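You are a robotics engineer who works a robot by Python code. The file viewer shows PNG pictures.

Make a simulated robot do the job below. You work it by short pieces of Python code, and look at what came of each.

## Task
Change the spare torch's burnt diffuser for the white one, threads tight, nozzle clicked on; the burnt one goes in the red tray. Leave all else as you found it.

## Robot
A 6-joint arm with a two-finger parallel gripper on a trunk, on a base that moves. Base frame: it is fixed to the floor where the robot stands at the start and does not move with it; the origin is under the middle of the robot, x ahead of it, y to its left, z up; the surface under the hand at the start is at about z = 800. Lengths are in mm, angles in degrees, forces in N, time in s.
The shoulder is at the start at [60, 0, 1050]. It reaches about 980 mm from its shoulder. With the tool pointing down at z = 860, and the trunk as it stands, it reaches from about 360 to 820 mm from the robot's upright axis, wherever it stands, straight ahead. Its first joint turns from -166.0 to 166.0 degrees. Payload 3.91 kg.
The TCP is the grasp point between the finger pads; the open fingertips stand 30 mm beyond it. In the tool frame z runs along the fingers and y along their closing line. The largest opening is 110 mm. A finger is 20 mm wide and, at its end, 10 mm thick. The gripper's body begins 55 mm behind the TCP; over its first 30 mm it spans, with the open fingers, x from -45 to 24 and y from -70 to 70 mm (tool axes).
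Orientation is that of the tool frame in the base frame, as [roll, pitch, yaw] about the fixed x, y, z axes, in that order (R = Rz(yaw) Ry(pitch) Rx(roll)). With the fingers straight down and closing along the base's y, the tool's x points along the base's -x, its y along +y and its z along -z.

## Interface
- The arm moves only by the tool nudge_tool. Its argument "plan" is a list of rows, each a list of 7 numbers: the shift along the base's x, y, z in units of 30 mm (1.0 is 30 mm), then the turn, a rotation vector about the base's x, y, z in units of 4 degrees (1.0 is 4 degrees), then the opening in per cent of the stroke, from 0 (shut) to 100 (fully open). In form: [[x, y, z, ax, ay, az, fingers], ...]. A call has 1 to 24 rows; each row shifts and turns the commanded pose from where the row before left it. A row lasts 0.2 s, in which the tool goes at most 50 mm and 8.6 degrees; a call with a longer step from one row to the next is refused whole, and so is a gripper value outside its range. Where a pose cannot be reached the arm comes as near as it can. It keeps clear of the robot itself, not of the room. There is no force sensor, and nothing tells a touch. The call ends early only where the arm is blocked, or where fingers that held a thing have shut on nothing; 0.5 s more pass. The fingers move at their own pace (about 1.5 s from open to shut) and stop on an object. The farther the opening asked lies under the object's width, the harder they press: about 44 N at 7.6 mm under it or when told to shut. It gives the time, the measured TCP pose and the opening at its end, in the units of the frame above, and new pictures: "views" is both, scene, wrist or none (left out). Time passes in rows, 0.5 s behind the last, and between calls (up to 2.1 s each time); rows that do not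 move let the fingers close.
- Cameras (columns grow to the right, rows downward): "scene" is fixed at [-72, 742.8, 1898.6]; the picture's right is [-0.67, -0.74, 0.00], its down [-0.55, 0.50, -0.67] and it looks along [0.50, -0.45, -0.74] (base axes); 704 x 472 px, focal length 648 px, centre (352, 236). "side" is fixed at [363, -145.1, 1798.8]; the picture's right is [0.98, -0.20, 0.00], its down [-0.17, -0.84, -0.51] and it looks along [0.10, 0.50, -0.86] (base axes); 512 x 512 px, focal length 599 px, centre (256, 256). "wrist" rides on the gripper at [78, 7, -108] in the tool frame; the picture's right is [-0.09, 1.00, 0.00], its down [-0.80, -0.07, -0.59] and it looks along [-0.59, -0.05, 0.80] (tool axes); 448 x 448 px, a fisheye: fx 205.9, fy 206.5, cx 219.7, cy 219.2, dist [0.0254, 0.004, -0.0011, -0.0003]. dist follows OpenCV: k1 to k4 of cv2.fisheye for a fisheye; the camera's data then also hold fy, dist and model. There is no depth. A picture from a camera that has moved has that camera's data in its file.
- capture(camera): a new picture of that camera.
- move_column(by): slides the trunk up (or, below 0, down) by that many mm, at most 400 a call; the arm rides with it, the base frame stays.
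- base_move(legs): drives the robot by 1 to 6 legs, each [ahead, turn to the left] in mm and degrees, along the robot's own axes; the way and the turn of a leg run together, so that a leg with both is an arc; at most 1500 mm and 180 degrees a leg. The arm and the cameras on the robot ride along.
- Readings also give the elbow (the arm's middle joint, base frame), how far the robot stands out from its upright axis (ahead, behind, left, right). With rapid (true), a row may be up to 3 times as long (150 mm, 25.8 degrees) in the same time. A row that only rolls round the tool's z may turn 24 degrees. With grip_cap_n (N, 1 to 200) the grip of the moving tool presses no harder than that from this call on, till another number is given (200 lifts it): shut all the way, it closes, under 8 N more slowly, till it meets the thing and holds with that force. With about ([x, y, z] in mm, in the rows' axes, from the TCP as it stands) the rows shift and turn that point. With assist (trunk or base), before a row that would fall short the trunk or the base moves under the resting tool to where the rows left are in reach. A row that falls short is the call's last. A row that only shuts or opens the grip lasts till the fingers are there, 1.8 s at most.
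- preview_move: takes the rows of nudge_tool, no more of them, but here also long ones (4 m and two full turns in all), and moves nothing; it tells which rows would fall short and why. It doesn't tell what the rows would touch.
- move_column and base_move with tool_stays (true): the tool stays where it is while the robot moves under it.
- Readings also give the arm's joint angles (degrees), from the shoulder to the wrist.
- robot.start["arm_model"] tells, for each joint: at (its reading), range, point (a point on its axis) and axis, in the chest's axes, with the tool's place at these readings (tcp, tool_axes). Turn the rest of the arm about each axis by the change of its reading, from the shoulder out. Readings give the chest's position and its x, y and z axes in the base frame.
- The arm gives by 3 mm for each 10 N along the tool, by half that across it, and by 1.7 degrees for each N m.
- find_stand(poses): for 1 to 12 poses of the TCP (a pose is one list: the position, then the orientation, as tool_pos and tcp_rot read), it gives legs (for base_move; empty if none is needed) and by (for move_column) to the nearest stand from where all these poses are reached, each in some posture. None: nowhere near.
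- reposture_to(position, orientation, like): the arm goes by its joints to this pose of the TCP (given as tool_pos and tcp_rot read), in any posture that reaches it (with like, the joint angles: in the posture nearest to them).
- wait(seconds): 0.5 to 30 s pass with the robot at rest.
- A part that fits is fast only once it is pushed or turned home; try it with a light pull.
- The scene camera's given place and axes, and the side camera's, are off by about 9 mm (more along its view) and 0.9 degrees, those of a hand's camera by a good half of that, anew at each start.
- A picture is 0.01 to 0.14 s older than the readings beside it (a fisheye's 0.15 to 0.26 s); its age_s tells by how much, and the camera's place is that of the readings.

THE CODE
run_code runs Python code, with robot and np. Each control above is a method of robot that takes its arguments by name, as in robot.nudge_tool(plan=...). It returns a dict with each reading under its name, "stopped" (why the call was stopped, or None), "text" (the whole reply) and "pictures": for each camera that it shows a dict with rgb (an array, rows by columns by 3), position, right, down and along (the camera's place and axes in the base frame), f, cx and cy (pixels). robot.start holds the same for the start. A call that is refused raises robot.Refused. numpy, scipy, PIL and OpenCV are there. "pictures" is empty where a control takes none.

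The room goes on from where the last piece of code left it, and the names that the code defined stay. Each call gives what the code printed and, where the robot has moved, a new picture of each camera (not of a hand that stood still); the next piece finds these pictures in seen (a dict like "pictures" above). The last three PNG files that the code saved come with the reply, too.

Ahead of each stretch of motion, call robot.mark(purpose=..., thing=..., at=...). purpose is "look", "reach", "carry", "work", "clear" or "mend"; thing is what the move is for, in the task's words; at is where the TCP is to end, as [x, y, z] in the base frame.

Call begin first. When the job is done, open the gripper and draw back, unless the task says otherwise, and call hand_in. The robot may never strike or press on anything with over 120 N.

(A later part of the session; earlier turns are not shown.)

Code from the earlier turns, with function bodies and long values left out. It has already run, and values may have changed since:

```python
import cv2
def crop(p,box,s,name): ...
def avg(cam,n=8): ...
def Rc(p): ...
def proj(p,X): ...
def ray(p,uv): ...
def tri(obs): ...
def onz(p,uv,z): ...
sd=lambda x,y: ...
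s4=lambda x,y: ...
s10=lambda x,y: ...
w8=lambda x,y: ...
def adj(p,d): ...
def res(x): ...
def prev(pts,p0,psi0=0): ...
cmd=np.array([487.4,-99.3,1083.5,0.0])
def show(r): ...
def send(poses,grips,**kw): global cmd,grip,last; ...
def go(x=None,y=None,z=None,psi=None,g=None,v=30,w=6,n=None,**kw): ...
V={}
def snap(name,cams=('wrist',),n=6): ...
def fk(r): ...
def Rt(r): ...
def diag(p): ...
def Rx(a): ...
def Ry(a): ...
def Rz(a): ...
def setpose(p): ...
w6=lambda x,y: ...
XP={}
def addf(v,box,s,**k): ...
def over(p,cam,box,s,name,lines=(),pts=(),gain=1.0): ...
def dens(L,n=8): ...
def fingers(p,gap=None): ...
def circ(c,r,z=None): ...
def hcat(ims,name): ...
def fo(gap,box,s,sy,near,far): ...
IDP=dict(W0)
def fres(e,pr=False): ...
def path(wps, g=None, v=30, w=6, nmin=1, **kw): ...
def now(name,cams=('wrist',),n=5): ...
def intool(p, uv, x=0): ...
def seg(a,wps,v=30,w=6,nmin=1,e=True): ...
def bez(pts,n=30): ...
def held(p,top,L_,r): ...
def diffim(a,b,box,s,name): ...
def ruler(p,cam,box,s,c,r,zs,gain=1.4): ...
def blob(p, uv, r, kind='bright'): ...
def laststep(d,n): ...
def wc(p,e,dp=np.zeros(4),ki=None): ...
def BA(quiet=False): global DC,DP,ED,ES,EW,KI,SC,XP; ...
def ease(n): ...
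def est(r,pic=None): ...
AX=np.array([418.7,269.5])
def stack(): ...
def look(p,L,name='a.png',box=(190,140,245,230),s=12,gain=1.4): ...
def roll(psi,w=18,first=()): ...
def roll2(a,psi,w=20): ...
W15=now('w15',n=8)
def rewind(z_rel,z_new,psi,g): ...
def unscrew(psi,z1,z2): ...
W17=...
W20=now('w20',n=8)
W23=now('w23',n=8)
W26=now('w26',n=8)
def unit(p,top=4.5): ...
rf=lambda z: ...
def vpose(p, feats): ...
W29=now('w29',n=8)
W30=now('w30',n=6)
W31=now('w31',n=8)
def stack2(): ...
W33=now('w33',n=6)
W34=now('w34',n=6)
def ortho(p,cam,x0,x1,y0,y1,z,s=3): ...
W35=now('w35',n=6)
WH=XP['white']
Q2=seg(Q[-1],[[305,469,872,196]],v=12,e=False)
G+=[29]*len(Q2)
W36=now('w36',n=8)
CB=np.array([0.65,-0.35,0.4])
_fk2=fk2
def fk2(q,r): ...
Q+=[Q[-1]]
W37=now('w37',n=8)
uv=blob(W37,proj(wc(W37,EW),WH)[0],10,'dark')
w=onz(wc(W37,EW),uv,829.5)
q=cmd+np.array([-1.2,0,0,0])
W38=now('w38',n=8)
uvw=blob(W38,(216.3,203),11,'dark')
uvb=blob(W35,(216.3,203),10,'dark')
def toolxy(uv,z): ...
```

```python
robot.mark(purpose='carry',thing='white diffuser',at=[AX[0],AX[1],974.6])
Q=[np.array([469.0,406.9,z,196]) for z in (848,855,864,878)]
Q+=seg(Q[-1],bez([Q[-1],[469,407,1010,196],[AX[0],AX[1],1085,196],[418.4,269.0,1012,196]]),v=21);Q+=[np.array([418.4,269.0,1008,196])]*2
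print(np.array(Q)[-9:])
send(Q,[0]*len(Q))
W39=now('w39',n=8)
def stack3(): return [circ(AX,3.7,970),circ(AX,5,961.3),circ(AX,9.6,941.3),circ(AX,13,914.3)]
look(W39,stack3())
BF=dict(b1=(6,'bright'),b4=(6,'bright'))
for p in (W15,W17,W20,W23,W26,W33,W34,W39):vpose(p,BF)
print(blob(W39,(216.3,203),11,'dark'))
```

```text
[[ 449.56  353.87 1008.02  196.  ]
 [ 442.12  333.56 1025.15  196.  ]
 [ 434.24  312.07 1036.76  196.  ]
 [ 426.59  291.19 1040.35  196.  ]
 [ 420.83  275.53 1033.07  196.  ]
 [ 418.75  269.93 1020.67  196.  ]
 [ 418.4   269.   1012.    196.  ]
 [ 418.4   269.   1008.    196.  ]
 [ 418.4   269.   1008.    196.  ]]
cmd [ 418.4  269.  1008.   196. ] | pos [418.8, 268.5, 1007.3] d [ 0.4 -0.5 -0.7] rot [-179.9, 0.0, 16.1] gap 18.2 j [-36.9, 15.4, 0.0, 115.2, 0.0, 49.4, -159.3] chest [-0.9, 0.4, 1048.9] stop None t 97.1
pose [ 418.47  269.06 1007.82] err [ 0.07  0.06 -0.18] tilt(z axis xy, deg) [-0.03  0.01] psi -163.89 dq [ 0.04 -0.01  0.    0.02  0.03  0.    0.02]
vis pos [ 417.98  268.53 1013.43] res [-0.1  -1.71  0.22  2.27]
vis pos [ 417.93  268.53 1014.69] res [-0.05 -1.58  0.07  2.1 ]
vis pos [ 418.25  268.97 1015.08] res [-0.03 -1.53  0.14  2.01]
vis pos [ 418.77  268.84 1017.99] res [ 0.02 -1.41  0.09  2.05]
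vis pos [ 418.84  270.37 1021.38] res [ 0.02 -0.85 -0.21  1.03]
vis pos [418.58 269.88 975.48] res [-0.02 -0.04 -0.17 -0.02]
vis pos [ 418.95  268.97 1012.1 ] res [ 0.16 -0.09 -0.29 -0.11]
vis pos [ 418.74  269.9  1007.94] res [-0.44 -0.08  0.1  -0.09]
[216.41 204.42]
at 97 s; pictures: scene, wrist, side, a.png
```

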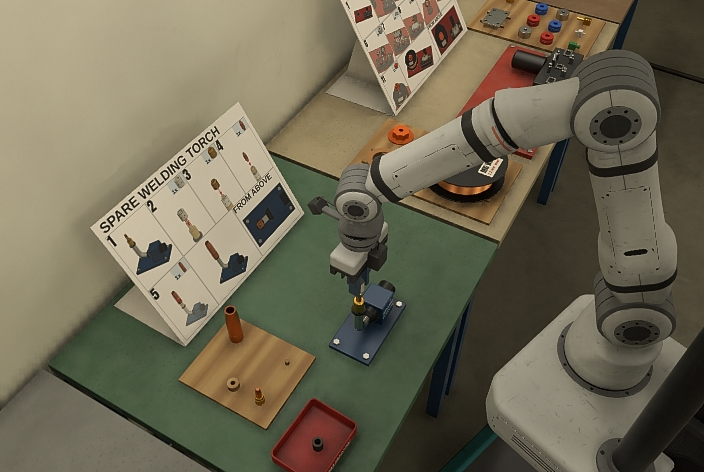

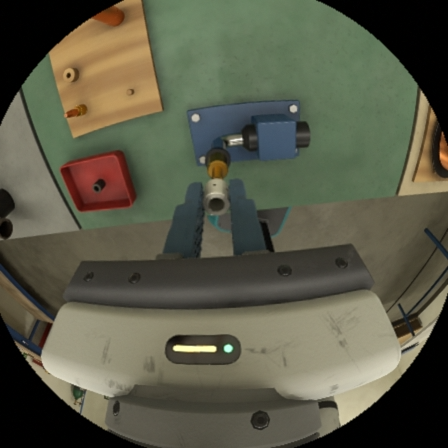

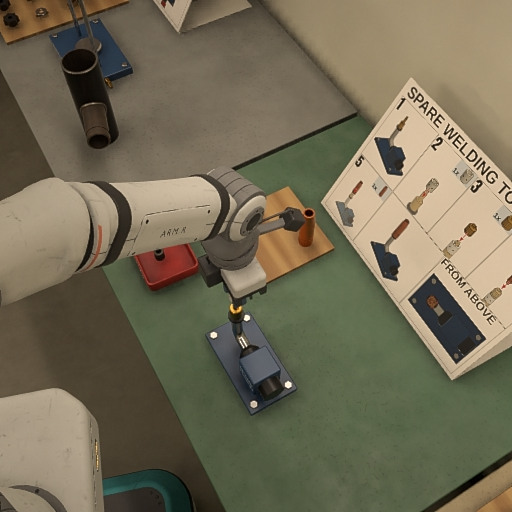

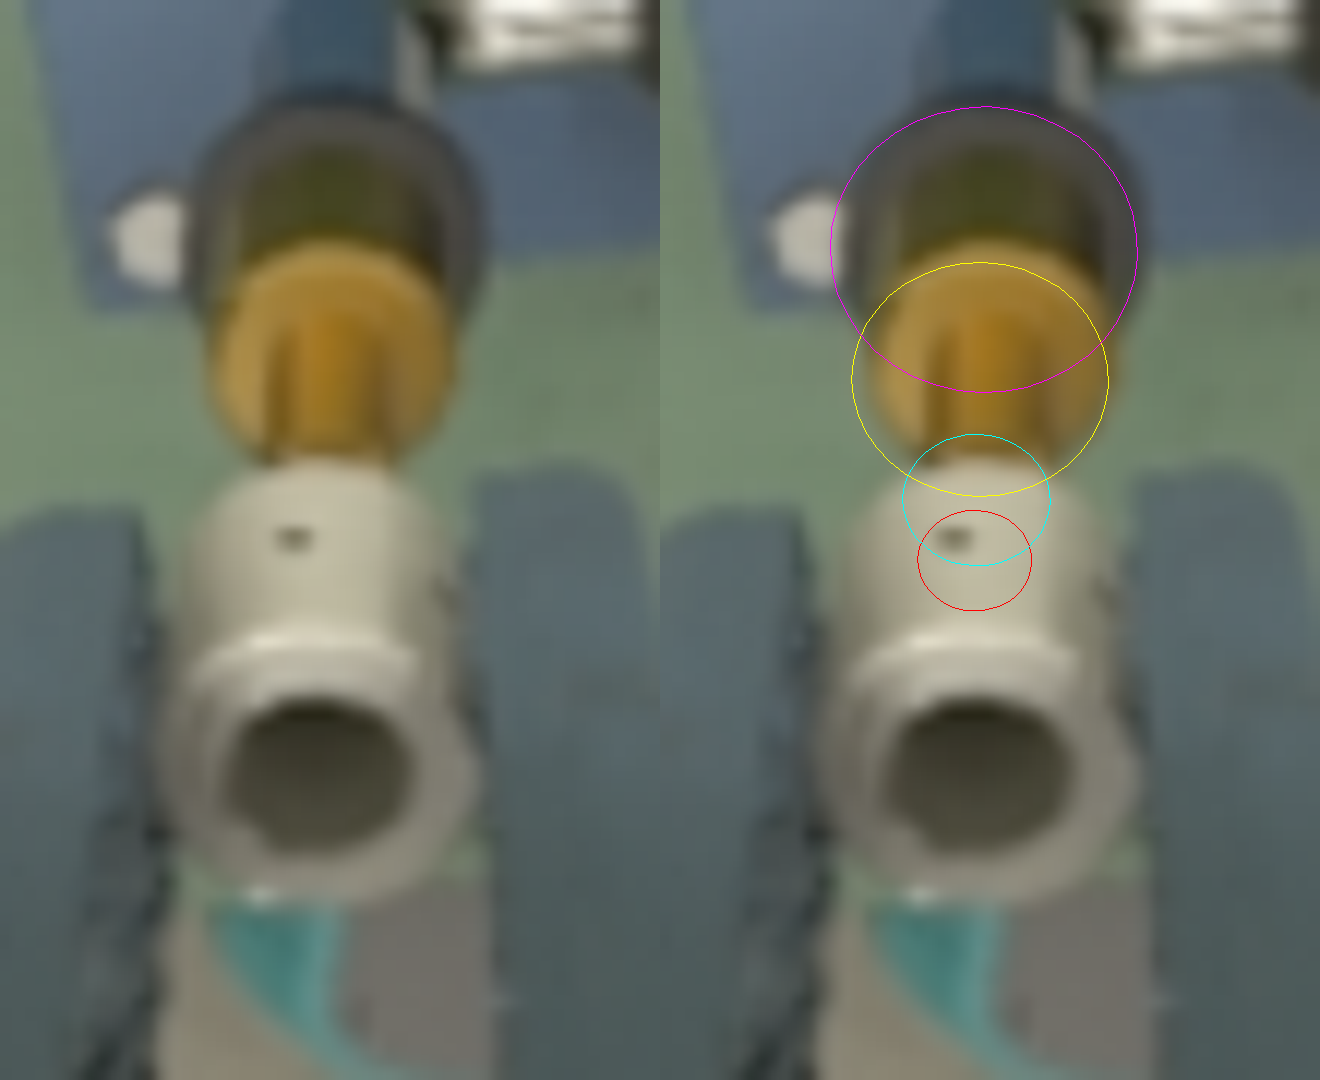

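```python
Q=[np.array([418.6,269.1,z,196]) for z in (1005,1001,998,997,997)]
send(Q,[0]*len(Q))
W40=now('w40',n=8);vp=vpose(W40,BF);look(W40,stack3())
```

```text
cmd [418.6 269.1 997.  196. ] | pos [419.4, 268.5, 997.1] d [ 0.8 -0.6  0.1] rot [-179.9, 0.0, 16.1] gap 18.2 j [-36.8, 16.4, 0.0, 115.8, 0.1, 47.7, -159.3] chest [-0.9, 0.4, 1048.9] stop None t 98.2
pose [419.25 269.25 996.75] err [ 0.65  0.15 -0.25] tilt(z axis xy, deg) [0.01 0.08] psi -163.93 dq [ 0.   -0.   -0.    0.03 -0.02  0.02 -0.02]
vis pos [418.85 269.64 996.63] res [-0.02 -0.01 -0.22  0.14]
at 98 s; pictures: scene, wrist, side, a.png
```

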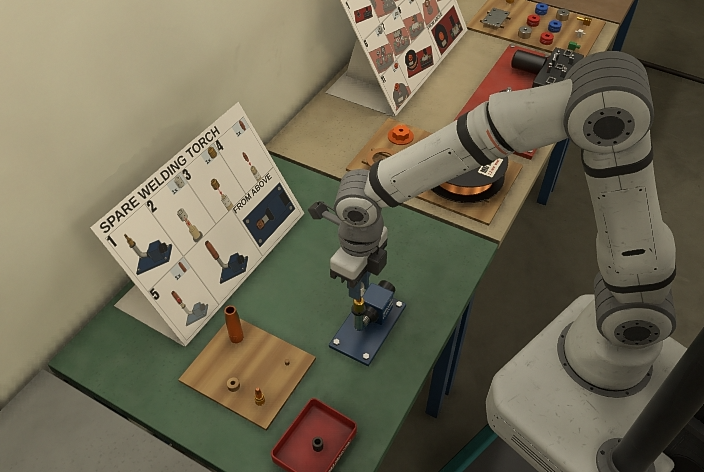

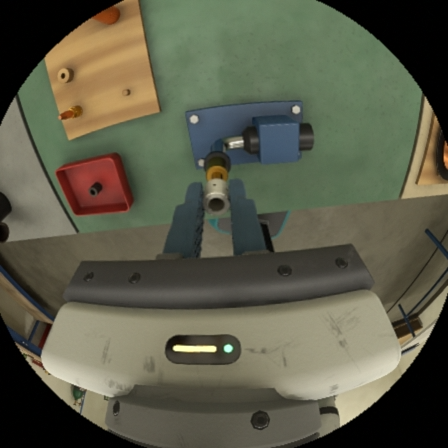

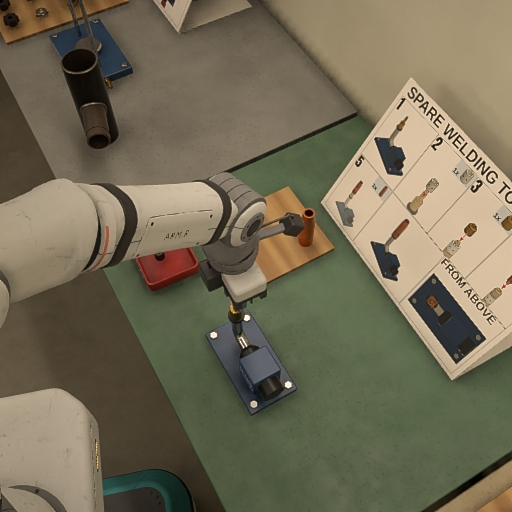

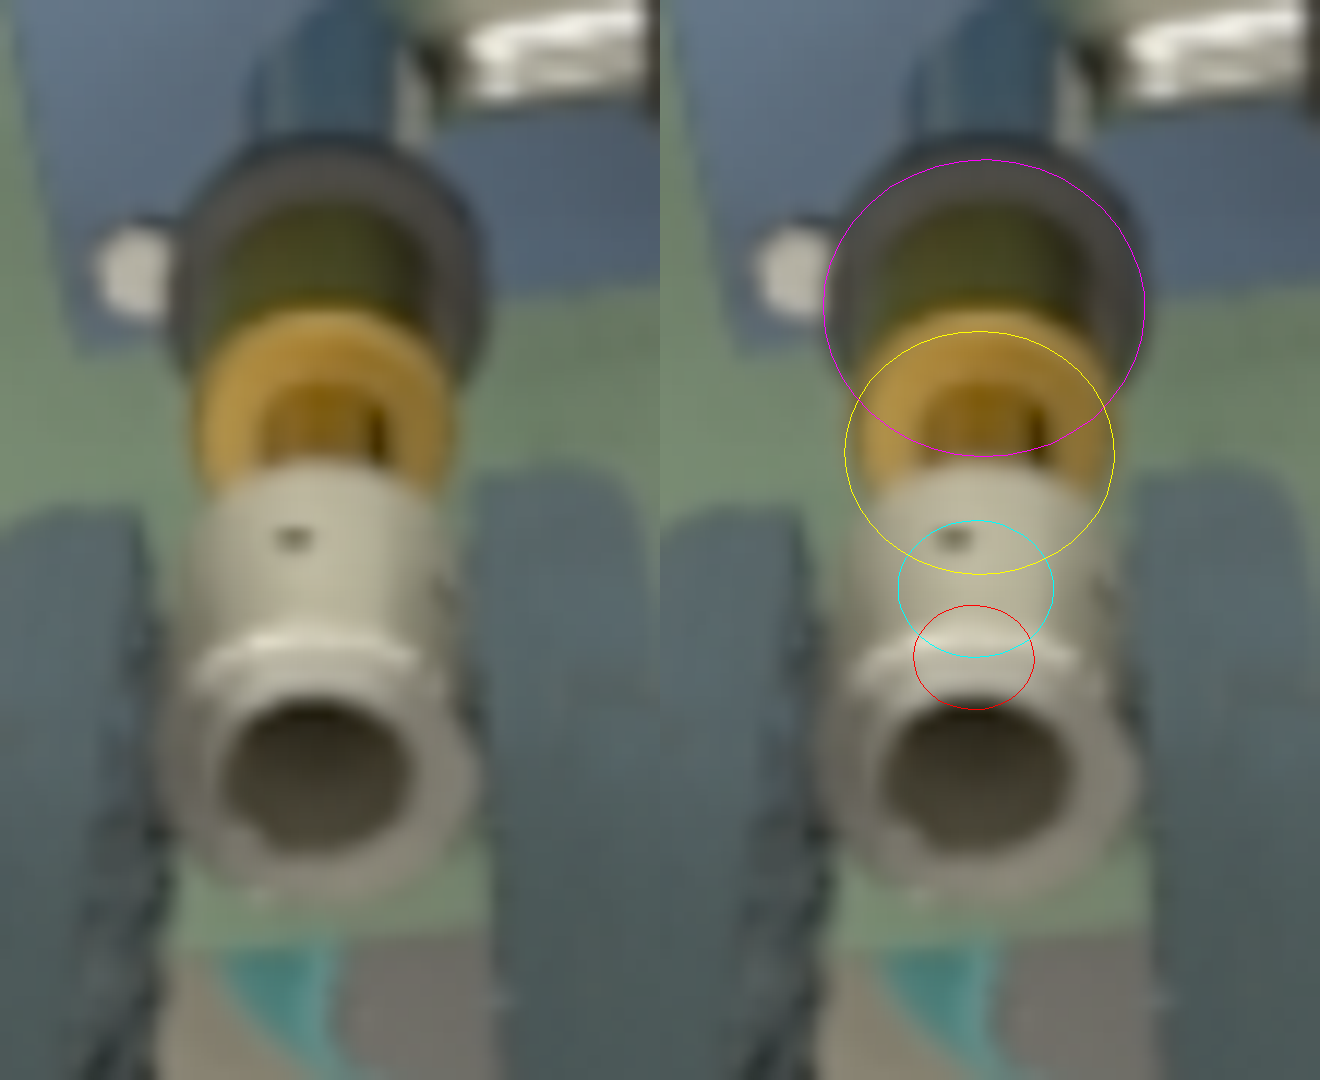

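```python
Q=[np.array([418.5,269.1,z,196]) for z in (995.5,993.5,991.5,989.5)]
send(Q,[0]*len(Q))
p,_,_=est(last);print(p)
if p[2]<991:
    Q=[np.array([418.5,269.2,z,196]) for z in (986,982,978.5,975.5,973.5,972.5,972.5)]
    send(Q,[0]*len(Q))
W41=now('w41',n=8);vp=vpose(W41,BF)
hcat([over(p,None,(190,140,245,230),12,None,gain=1.4) for p in(W33,W41)],'a.png')
```

```text
cmd [418.5 269.1 989.5 196. ] | pos [420.1, 270.1, 989.1] d [ 1.6  1.  -0.4] rot [-179.8, 0.0, 16.1] gap 18.2 j [-36.8, 17.1, 0.0, 116.2, 0.1, 46.7, -159.3] chest [-0.8, 0.5, 1048.8] stop None t 99.2
[419.53 269.71 989.28]
cmd [418.5 269.2 972.5 196. ] | pos [419.0, 268.0, 973.6] d [ 0.5 -1.2  1.1] rot [-179.8, -0.1, 16.1] gap 18.2 j [-36.8, 18.3, 0.0, 117.3, 0.1, 44.2, -159.4] chest [-0.9, 0.5, 1048.9] stop None t 100.7
pose [418.48 268.76 974.02] err [-0.02 -0.44  1.52] tilt(z axis xy, deg) [0.07 0.14] psi -163.88 dq [ 0.01  0.02 -0.    0.03  0.    0.01  0.  ]
vis pos [418.51 269.03 973.85] res [ 0.03 -0.1  -0.17  0.04]
at 101 s; pictures: scene, wrist, side, a.png
```

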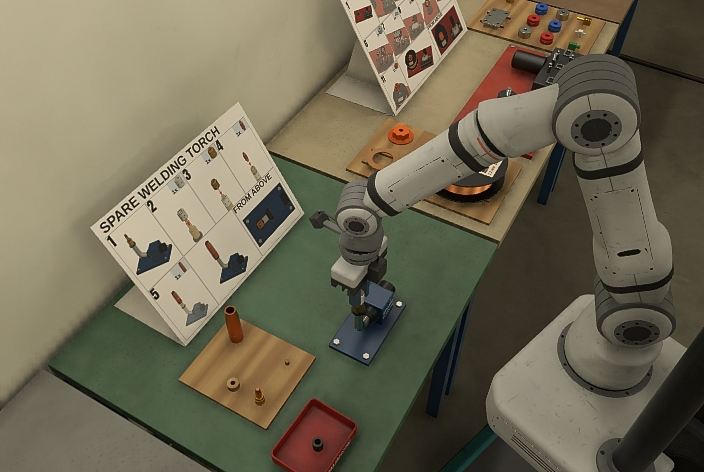

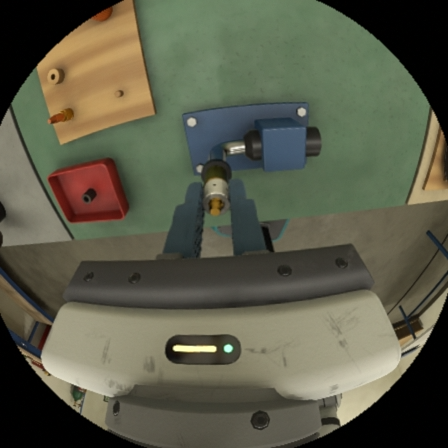

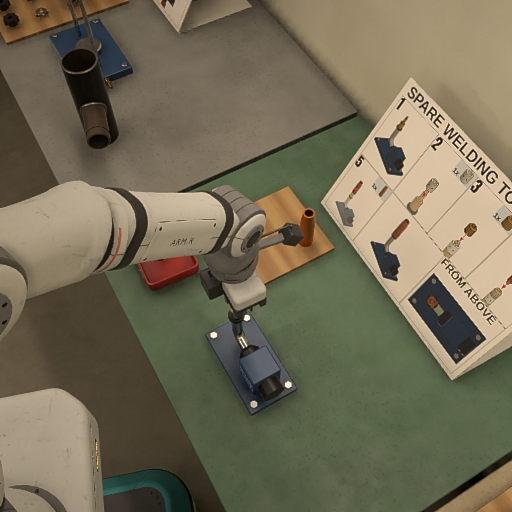

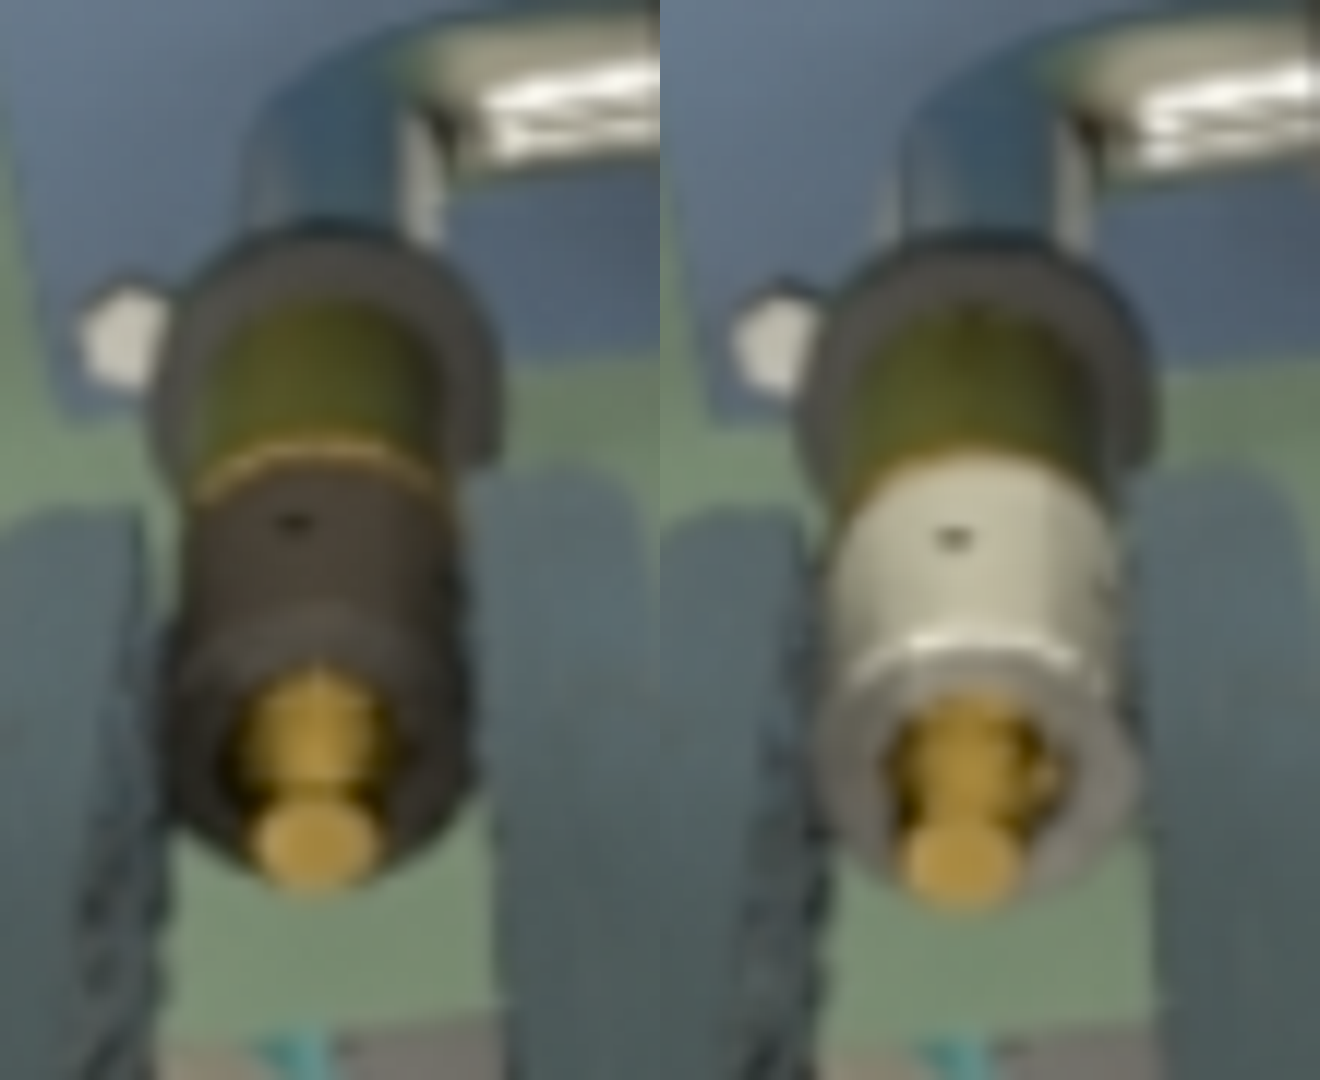

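```python
robot.mark(purpose='clear',thing='white diffuser',at=[AX[0],AX[1],1012])
Q=[np.array([418.5,269.9,974.5,196])]*3;G=[0,0,25]
Q2=seg(Q[-1],[[418.5,269.8,1012,196]],v=11);Q+=Q2;G+=[25]*len(Q2)
send(Q,G)
W42=now('w42',n=6)
U=onz(wc(W30,EW),(190+317/12,140+536/12),855.4);print(U,tri([(wc(W30,EW),(190+317/12,140+536/12)),(wc(W38,EW),blob(W38,(90.5,240),5))]))
robot.mark(purpose='reach',thing='contact tip with its holder',at=[U[0],U[1],860])
Q=seg(cmd,bez([cmd,[420,285,1040,196],[U[0],U[1],1030,196],[U[0],U[1],898,196]]),v=24);Q+=[Q[-1]]
send(Q,[20]*len(Q))
W43=now('w43',('wrist','scene','side'),n=8)
look(W43,[circ(U,3,855.4),circ(U,9,809.2)])
hcat([over(V[k],None,(345,275,375,322),20,None,gain=1.3) for k in('w27_scene','w43_scene')],'b.png')
```

```text
cmd [ 418.5  269.8 1012.   196. ] | pos [419.7, 268.2, 1011.6] d [ 1.2 -1.6 -0.4] rot [-179.8, -0.1, 16.1] gap 27.3 j [-36.8, 15.1, 0.0, 114.8, 0.1, 49.9, -159.3] chest [-1.0, 0.3, 1048.9] stop None t 102.6
pose [ 419.6   269.33 1012.21] err [ 1.1  -0.47  0.21] tilt(z axis xy, deg) [0.08 0.14] psi -163.95 dq [ 0.02  0.01  0.    0.03 -0.01  0.01 -0.02]
[440.75 492.47 855.4 ] (array([440.46, 492.59, 854.01]), array([0.44, 0.44]))
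cmd [440.75 492.47 898.   196.  ] | pos [441.7, 490.6, 897.4] d [ 0.95 -1.87 -0.6 ] rot [-179.9, 0.0, 16.1] gap 22.6 j [-52.0, 45.0, 0.0, 83.9, 0.1, 51.1, -144.1] chest [-1.0, 0.4, 1048.9] stop None t 105.7
pose [442.08 490.15 897.66] err [ 1.33 -2.31 -0.34] tilt(z axis xy, deg) [-0.04  0.07] psi -163.95 dq [-0.01 -0.02 -0.   -0.01 -0.   -0.01 -0.  ]
at 106 s; pictures: scene, wrist, side, a.png, b.png
```

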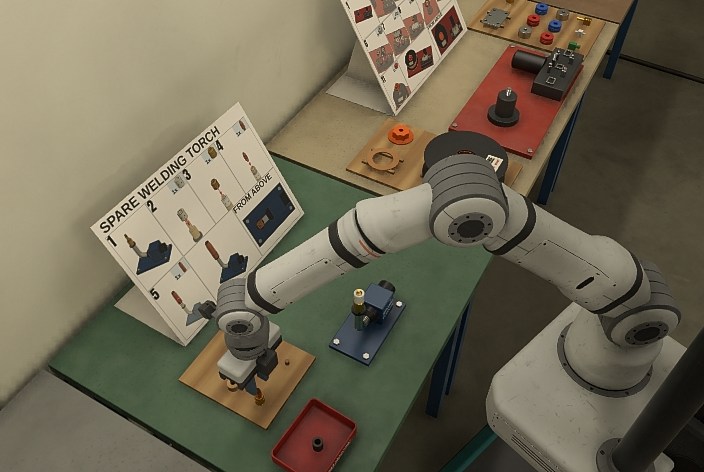

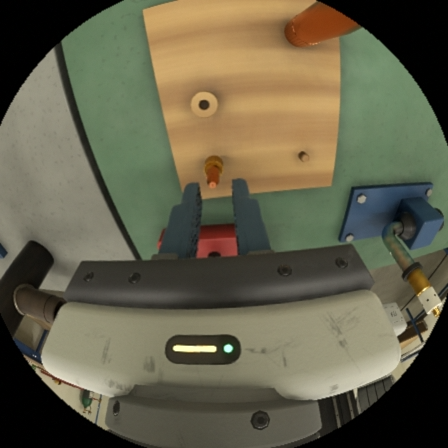

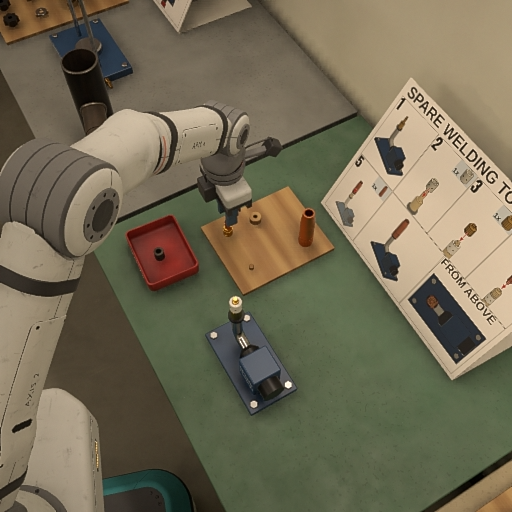

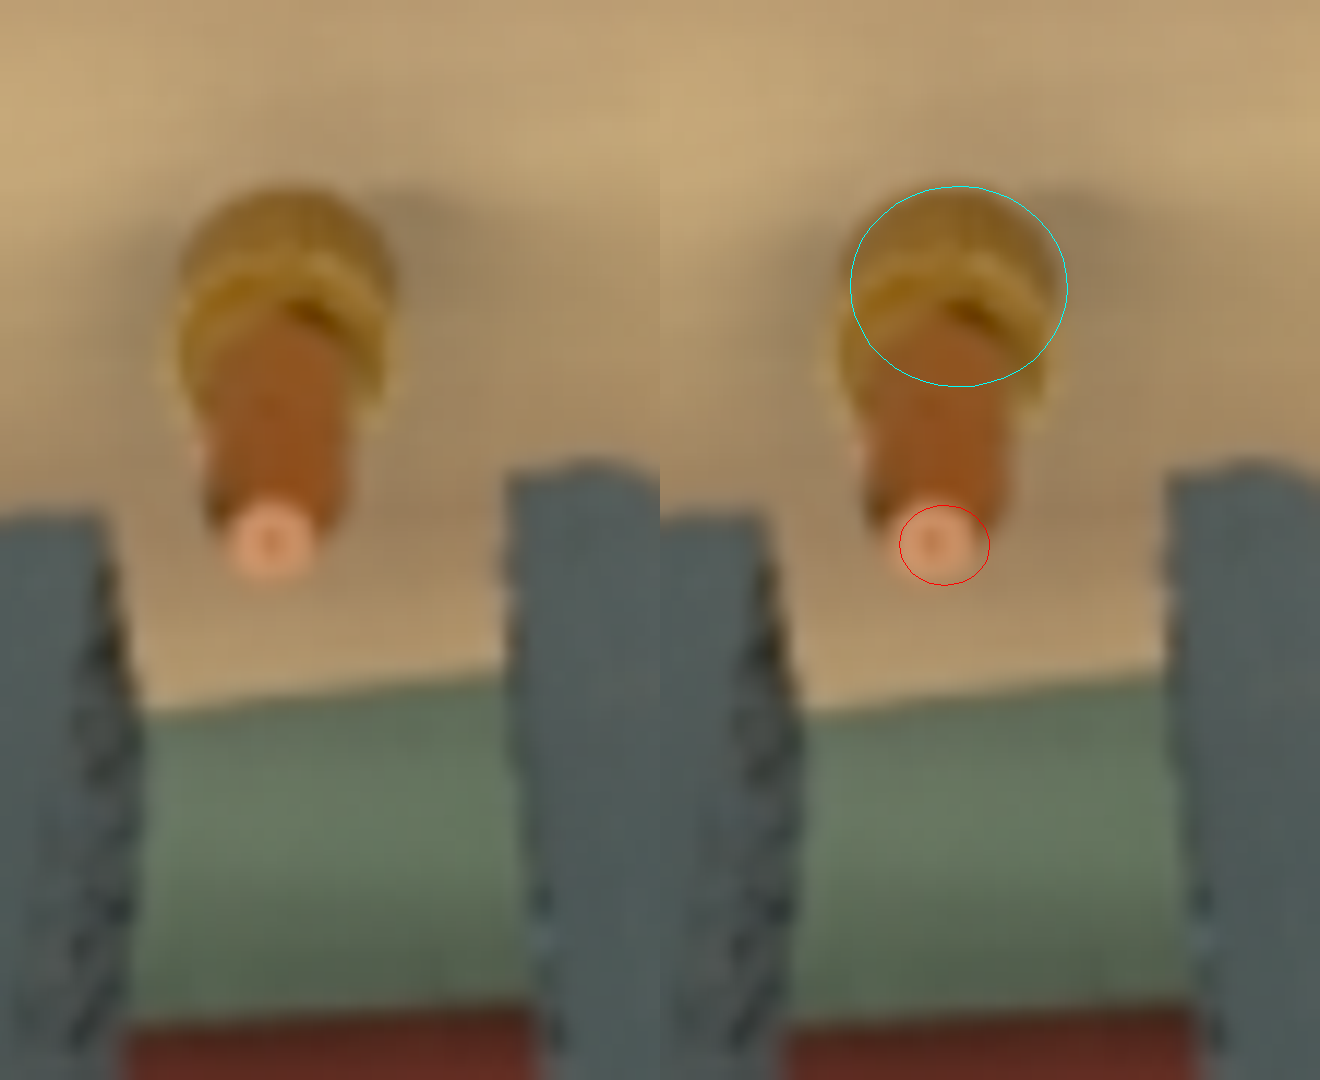

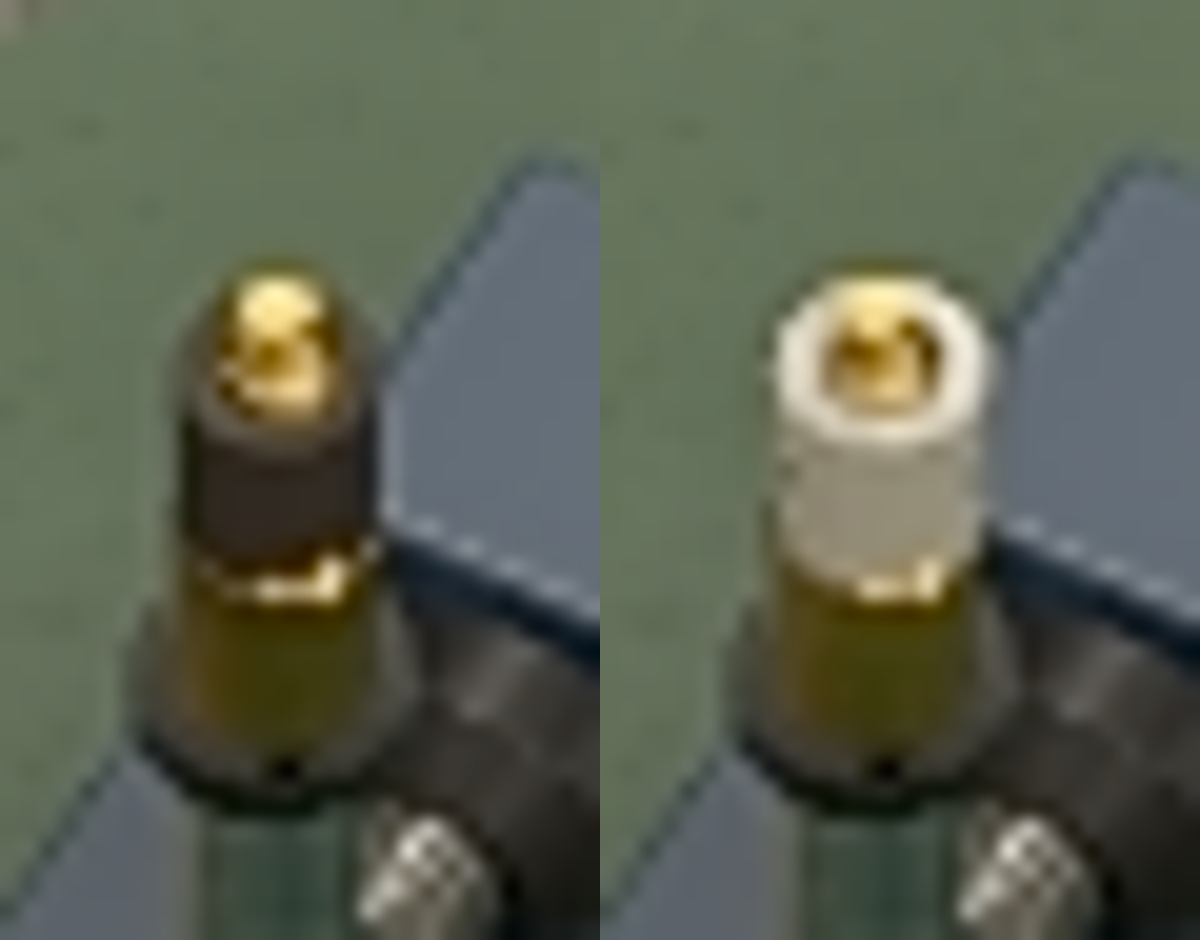

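```python
Q=seg(cmd,[[441.0,492.9,861,196]],v=7);Q+=[Q[-1]]
send(Q,[17]*len(Q))
W44=now('w44',n=8)
def tipuv(p,g=(216.4,211.5)):
    a=np.asarray(p['rgb'],float);return blob(dict(rgb=np.dstack([a[...,0]-a[...,1]*0.0]*3)),g,6)
look(W44,[circ(U,3,855.4),circ(U,9,809.2)]+unit(W44,W44['tp'][2]-855.4))
```

```text
cmd [441.  492.9 861.  196. ] | pos [441.3, 490.8, 860.0] d [ 0.3 -2.1 -1. ] rot [179.9, 0.1, 16.1] gap 18.6 j [-52.2, 48.3, 0.0, 84.2, 0.0, 47.5, -143.9] chest [-0.8, 0.5, 1048.9] stop None t 107.1
pose [441.14 491.53 859.5 ] err [ 0.14 -1.37 -1.5 ] tilt(z axis xy, deg) [-0.05 -0.07] psi -163.9 dq [ 0.01  0.02  0.    0.04 -0.    0.02 -0.  ]
at 107 s; pictures: scene, wrist, side, a.png
```

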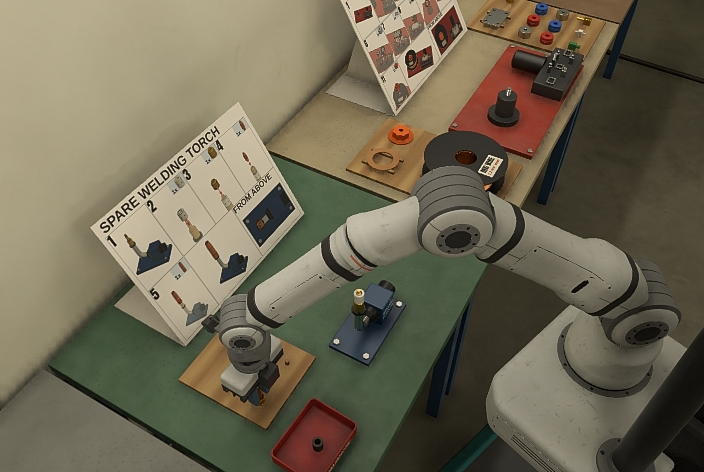

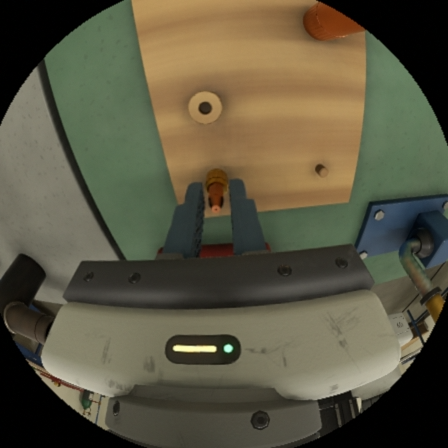

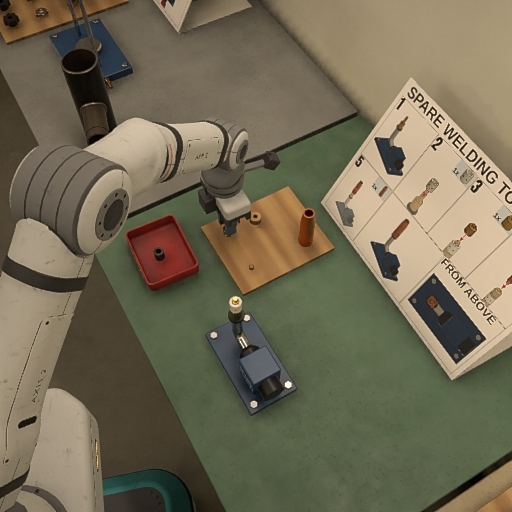

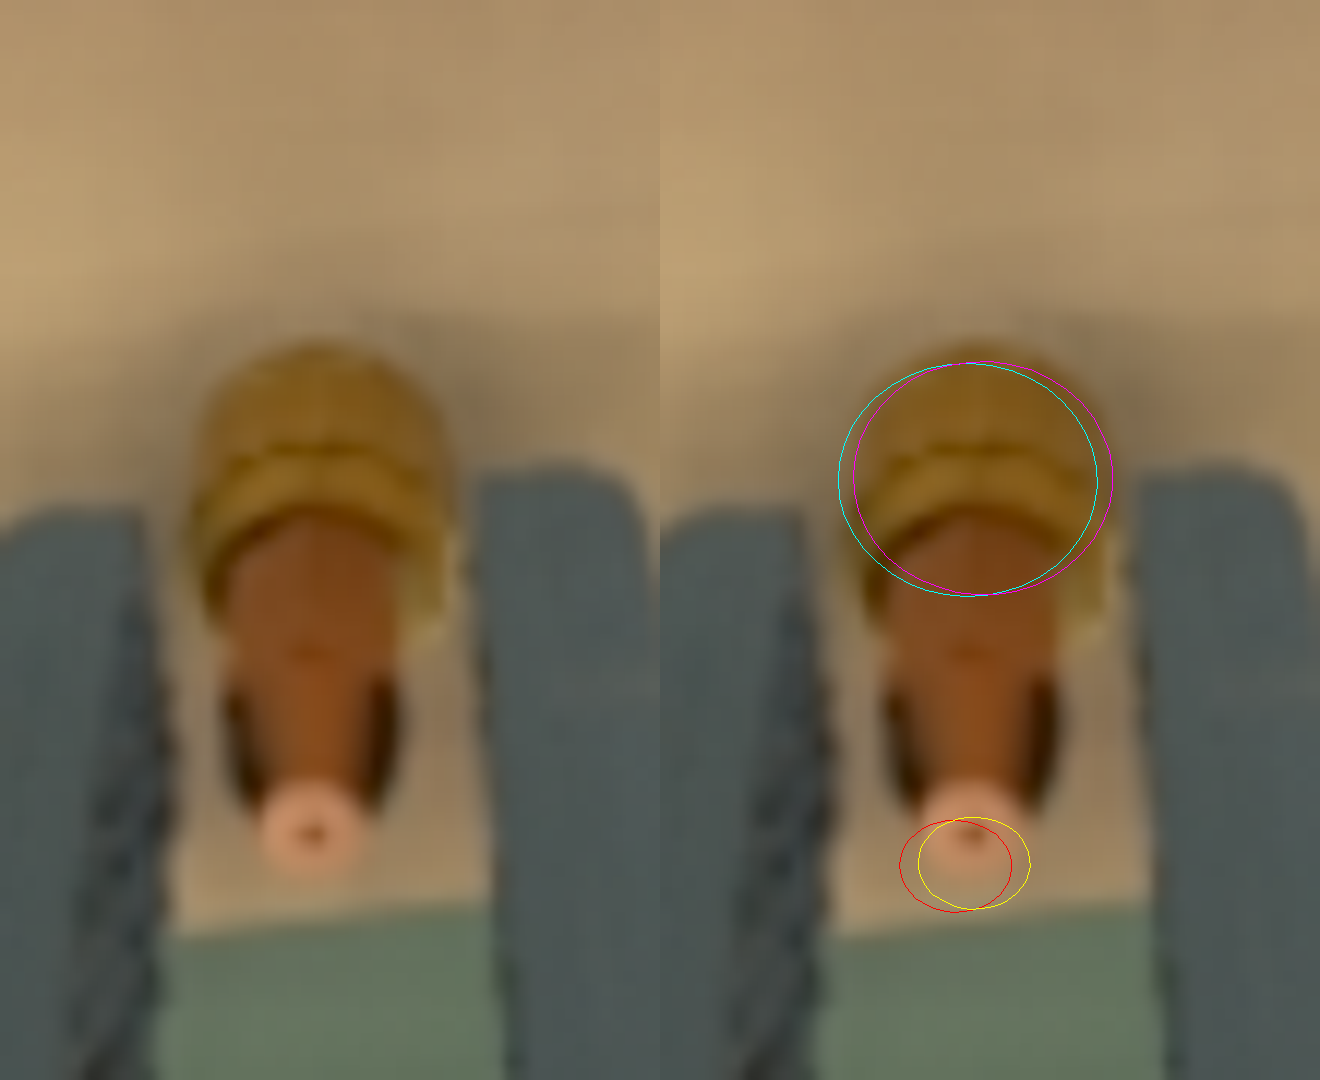

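```python
q=cmd+np.array([1.6,0.5,0.3,0])
send([q,q],[17,17])
W45=now('w45',n=8)
def dot(p,g):
    a=np.asarray(p['rgb'],np.float32)[...,1];b=cv2.GaussianBlur(a,(0,0),0.7)-cv2.GaussianBlur(a,(0,0),2.0)
    x0,y0=int(g[0])-3,int(g[1])-4;s=cv2.resize(b[y0-3:y0+11,x0-3:x0+10],None,fx=10,fy=10,interpolation=cv2.INTER_CUBIC)
    m=cv2.resize(cv2.GaussianBlur(a,(0,0),2.0)[y0-3:y0+11,x0-3:x0+10],None,fx=10,fy=10)
    s=s[30:110,45:85];i,j=np.unravel_index(np.argmin(s),s.shape);return np.array([x0+1.5+(j+.5)/10,y0+(i+.5)/10])
print(dot(W29,(216,213)),dot(W44,(216,212)),dot(W45,(216,213)))
hcat([over(p,None,(190,140,245,230),12,None,gain=1.4) for p in(W29,W45)],'a.png')
```

```text
cmd [442.6 493.4 861.3 196. ] | pos [443.3, 492.6, 860.0] d [ 0.7 -0.8 -1.3] rot [179.9, 0.0, 16.1] gap 18.6 j [-52.1, 48.6, 0.0, 83.7, 0.0, 47.7, -144.0] chest [-0.7, 0.4, 1048.9] stop None t 107.6
pose [443.59 492.66 859.47] err [ 0.99 -0.74 -1.83] tilt(z axis xy, deg) [-0.  0.] psi -163.91 dq [ 0.01 -0.03 -0.    0.01 -0.01  0.    0.  ]
[216.45 212.25] [216.15 209.75] [216.15 212.25]
at 108 s; pictures: scene, wrist, side, a.png
```

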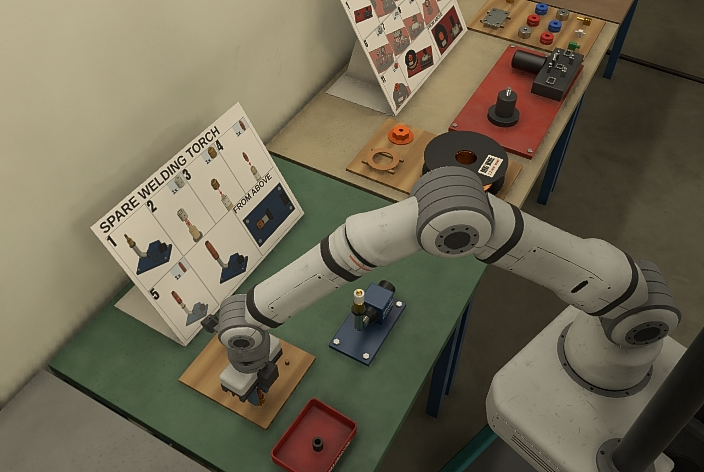

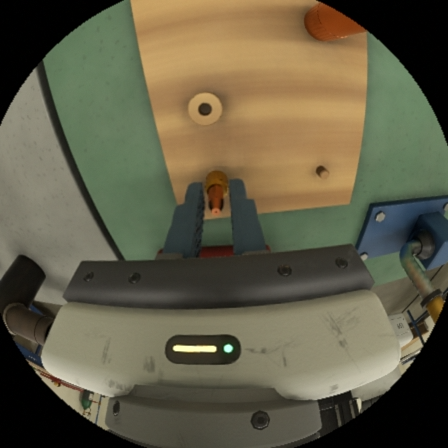

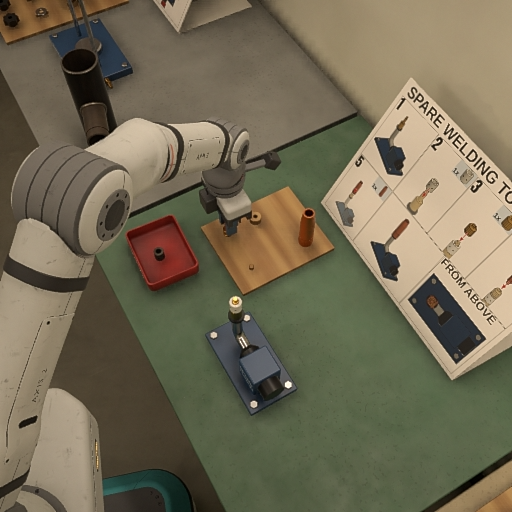

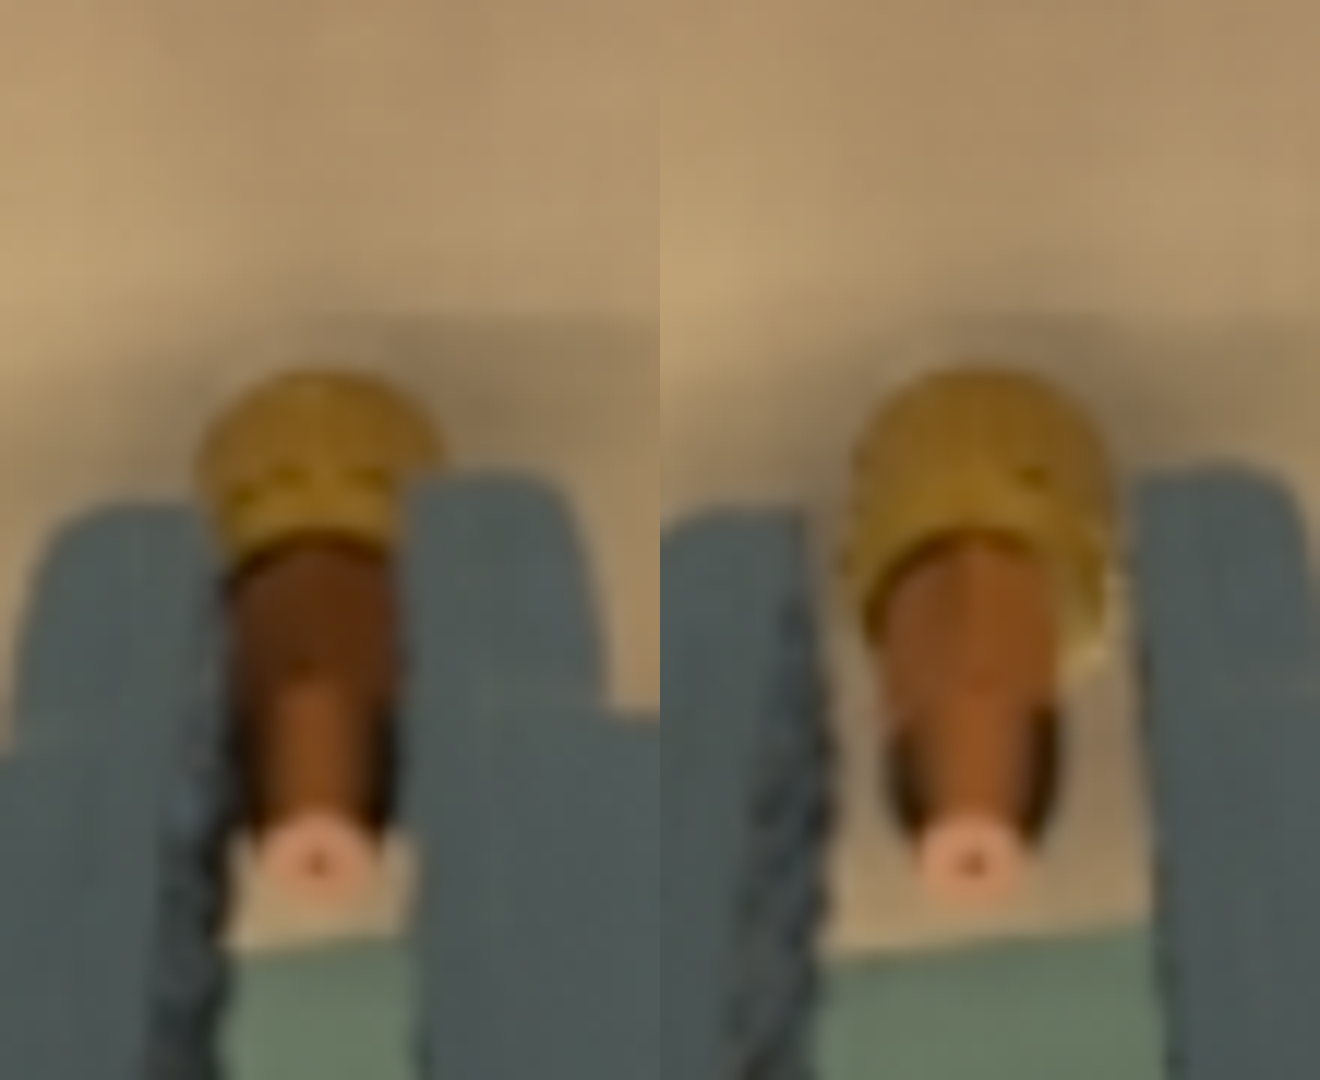

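```python
send([cmd.copy()],[0],grip_cap_n=200)
W46=now('w46',n=6);print(dot(W46,(216,213)))
if abs(last['finger_gap']-10.6)<0.5:
    robot.mark(purpose='carry',thing='contact tip with its holder',at=[AX[0],AX[1],1018])
    Q=[np.array([442.3,493.2,z,196]) for z in (865,871,880,893)]
    Q+=seg(Q[-1],bez([Q[-1],[442,493,1020,196],[AX[0],AX[1],1100,196],[418.5,269.1,1030,196]]),v=22);Q+=[np.array([418.5,269.1,1025,196])]*3
    send(Q,[0]*len(Q))
    W47=now('w47',n=8);print(dot(W47,(216,213)));vpose(W47,BF)
    hcat([over(p,None,(190,140,245,230),12,None,gain=1.4) for p in(W26,W47)],'a.png')
```

```text
cmd [442.6 493.4 861.3 196. ] | pos [442.7, 492.9, 859.5] d [ 0.1 -0.5 -1.8] rot [179.9, 0.1, 16.1] gap 10.1 j [-52.2, 48.6, 0.0, 83.7, 0.1, 47.7, -143.9] chest [-0.9, 0.4, 1048.9] stop None t 108.4
pose [442.42 493.2  859.16] err [-0.18 -0.2  -2.14] tilt(z axis xy, deg) [-0.07  0.01] psi -163.96 dq [ 0.03  0.01  0.    0.02 -0.02  0.01 -0.02]
[216.35 213.95]
at 108 s; pictures: scene, wrist, side
```

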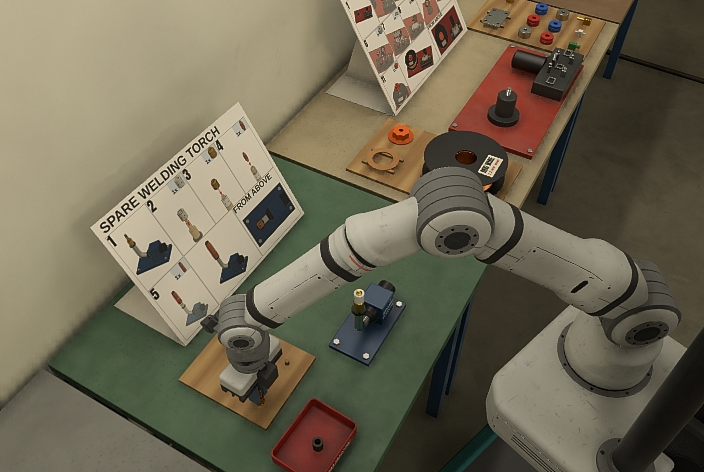

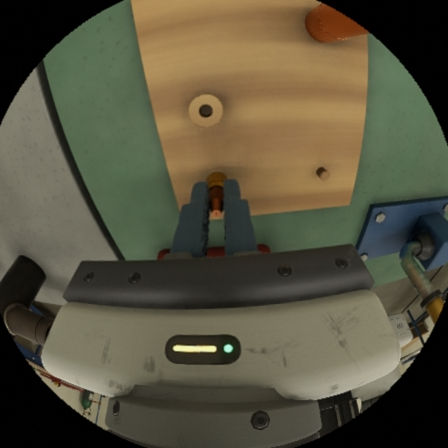

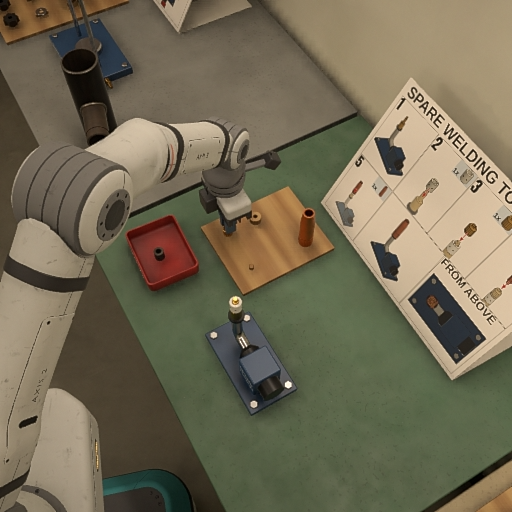

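```python
W46b=now('w46b',n=10);print(dot(W46b,(216,213)))
for p in (W29,W44,W45,W46,W46b):print(blob(p,(205.5,110),10,'dark'),blob(p,(381,217),8),blob(p,(323,173),9,'dark'))
hcat([over(p,None,(190,140,245,230),12,None,gain=1.4) for p in(W29,W46b)],'a.png')
```

```text
pose [442.42 493.2  859.16] err [-0.18 -0.2  -2.14] tilt(z axis xy, deg) [-0.07  0.01] psi -163.96 dq [ 0.03  0.01  0.    0.02 -0.02  0.01 -0.02]
[216.35 213.95]
[205.31 109.99] [380.27 217.44] [328.05 179.58]
[205.16 108.21] [379.52 216.08] [319.14 168.41]
[204.94 109.42] [380.66 217.63] [320.28 170.16]
[205.72 111.11] [380.65 218.69] [320.39 171.32]
[205.72 111.11] [380.66 218.7 ] [320.4  171.32]
at 108 s; pictures: a.png
```

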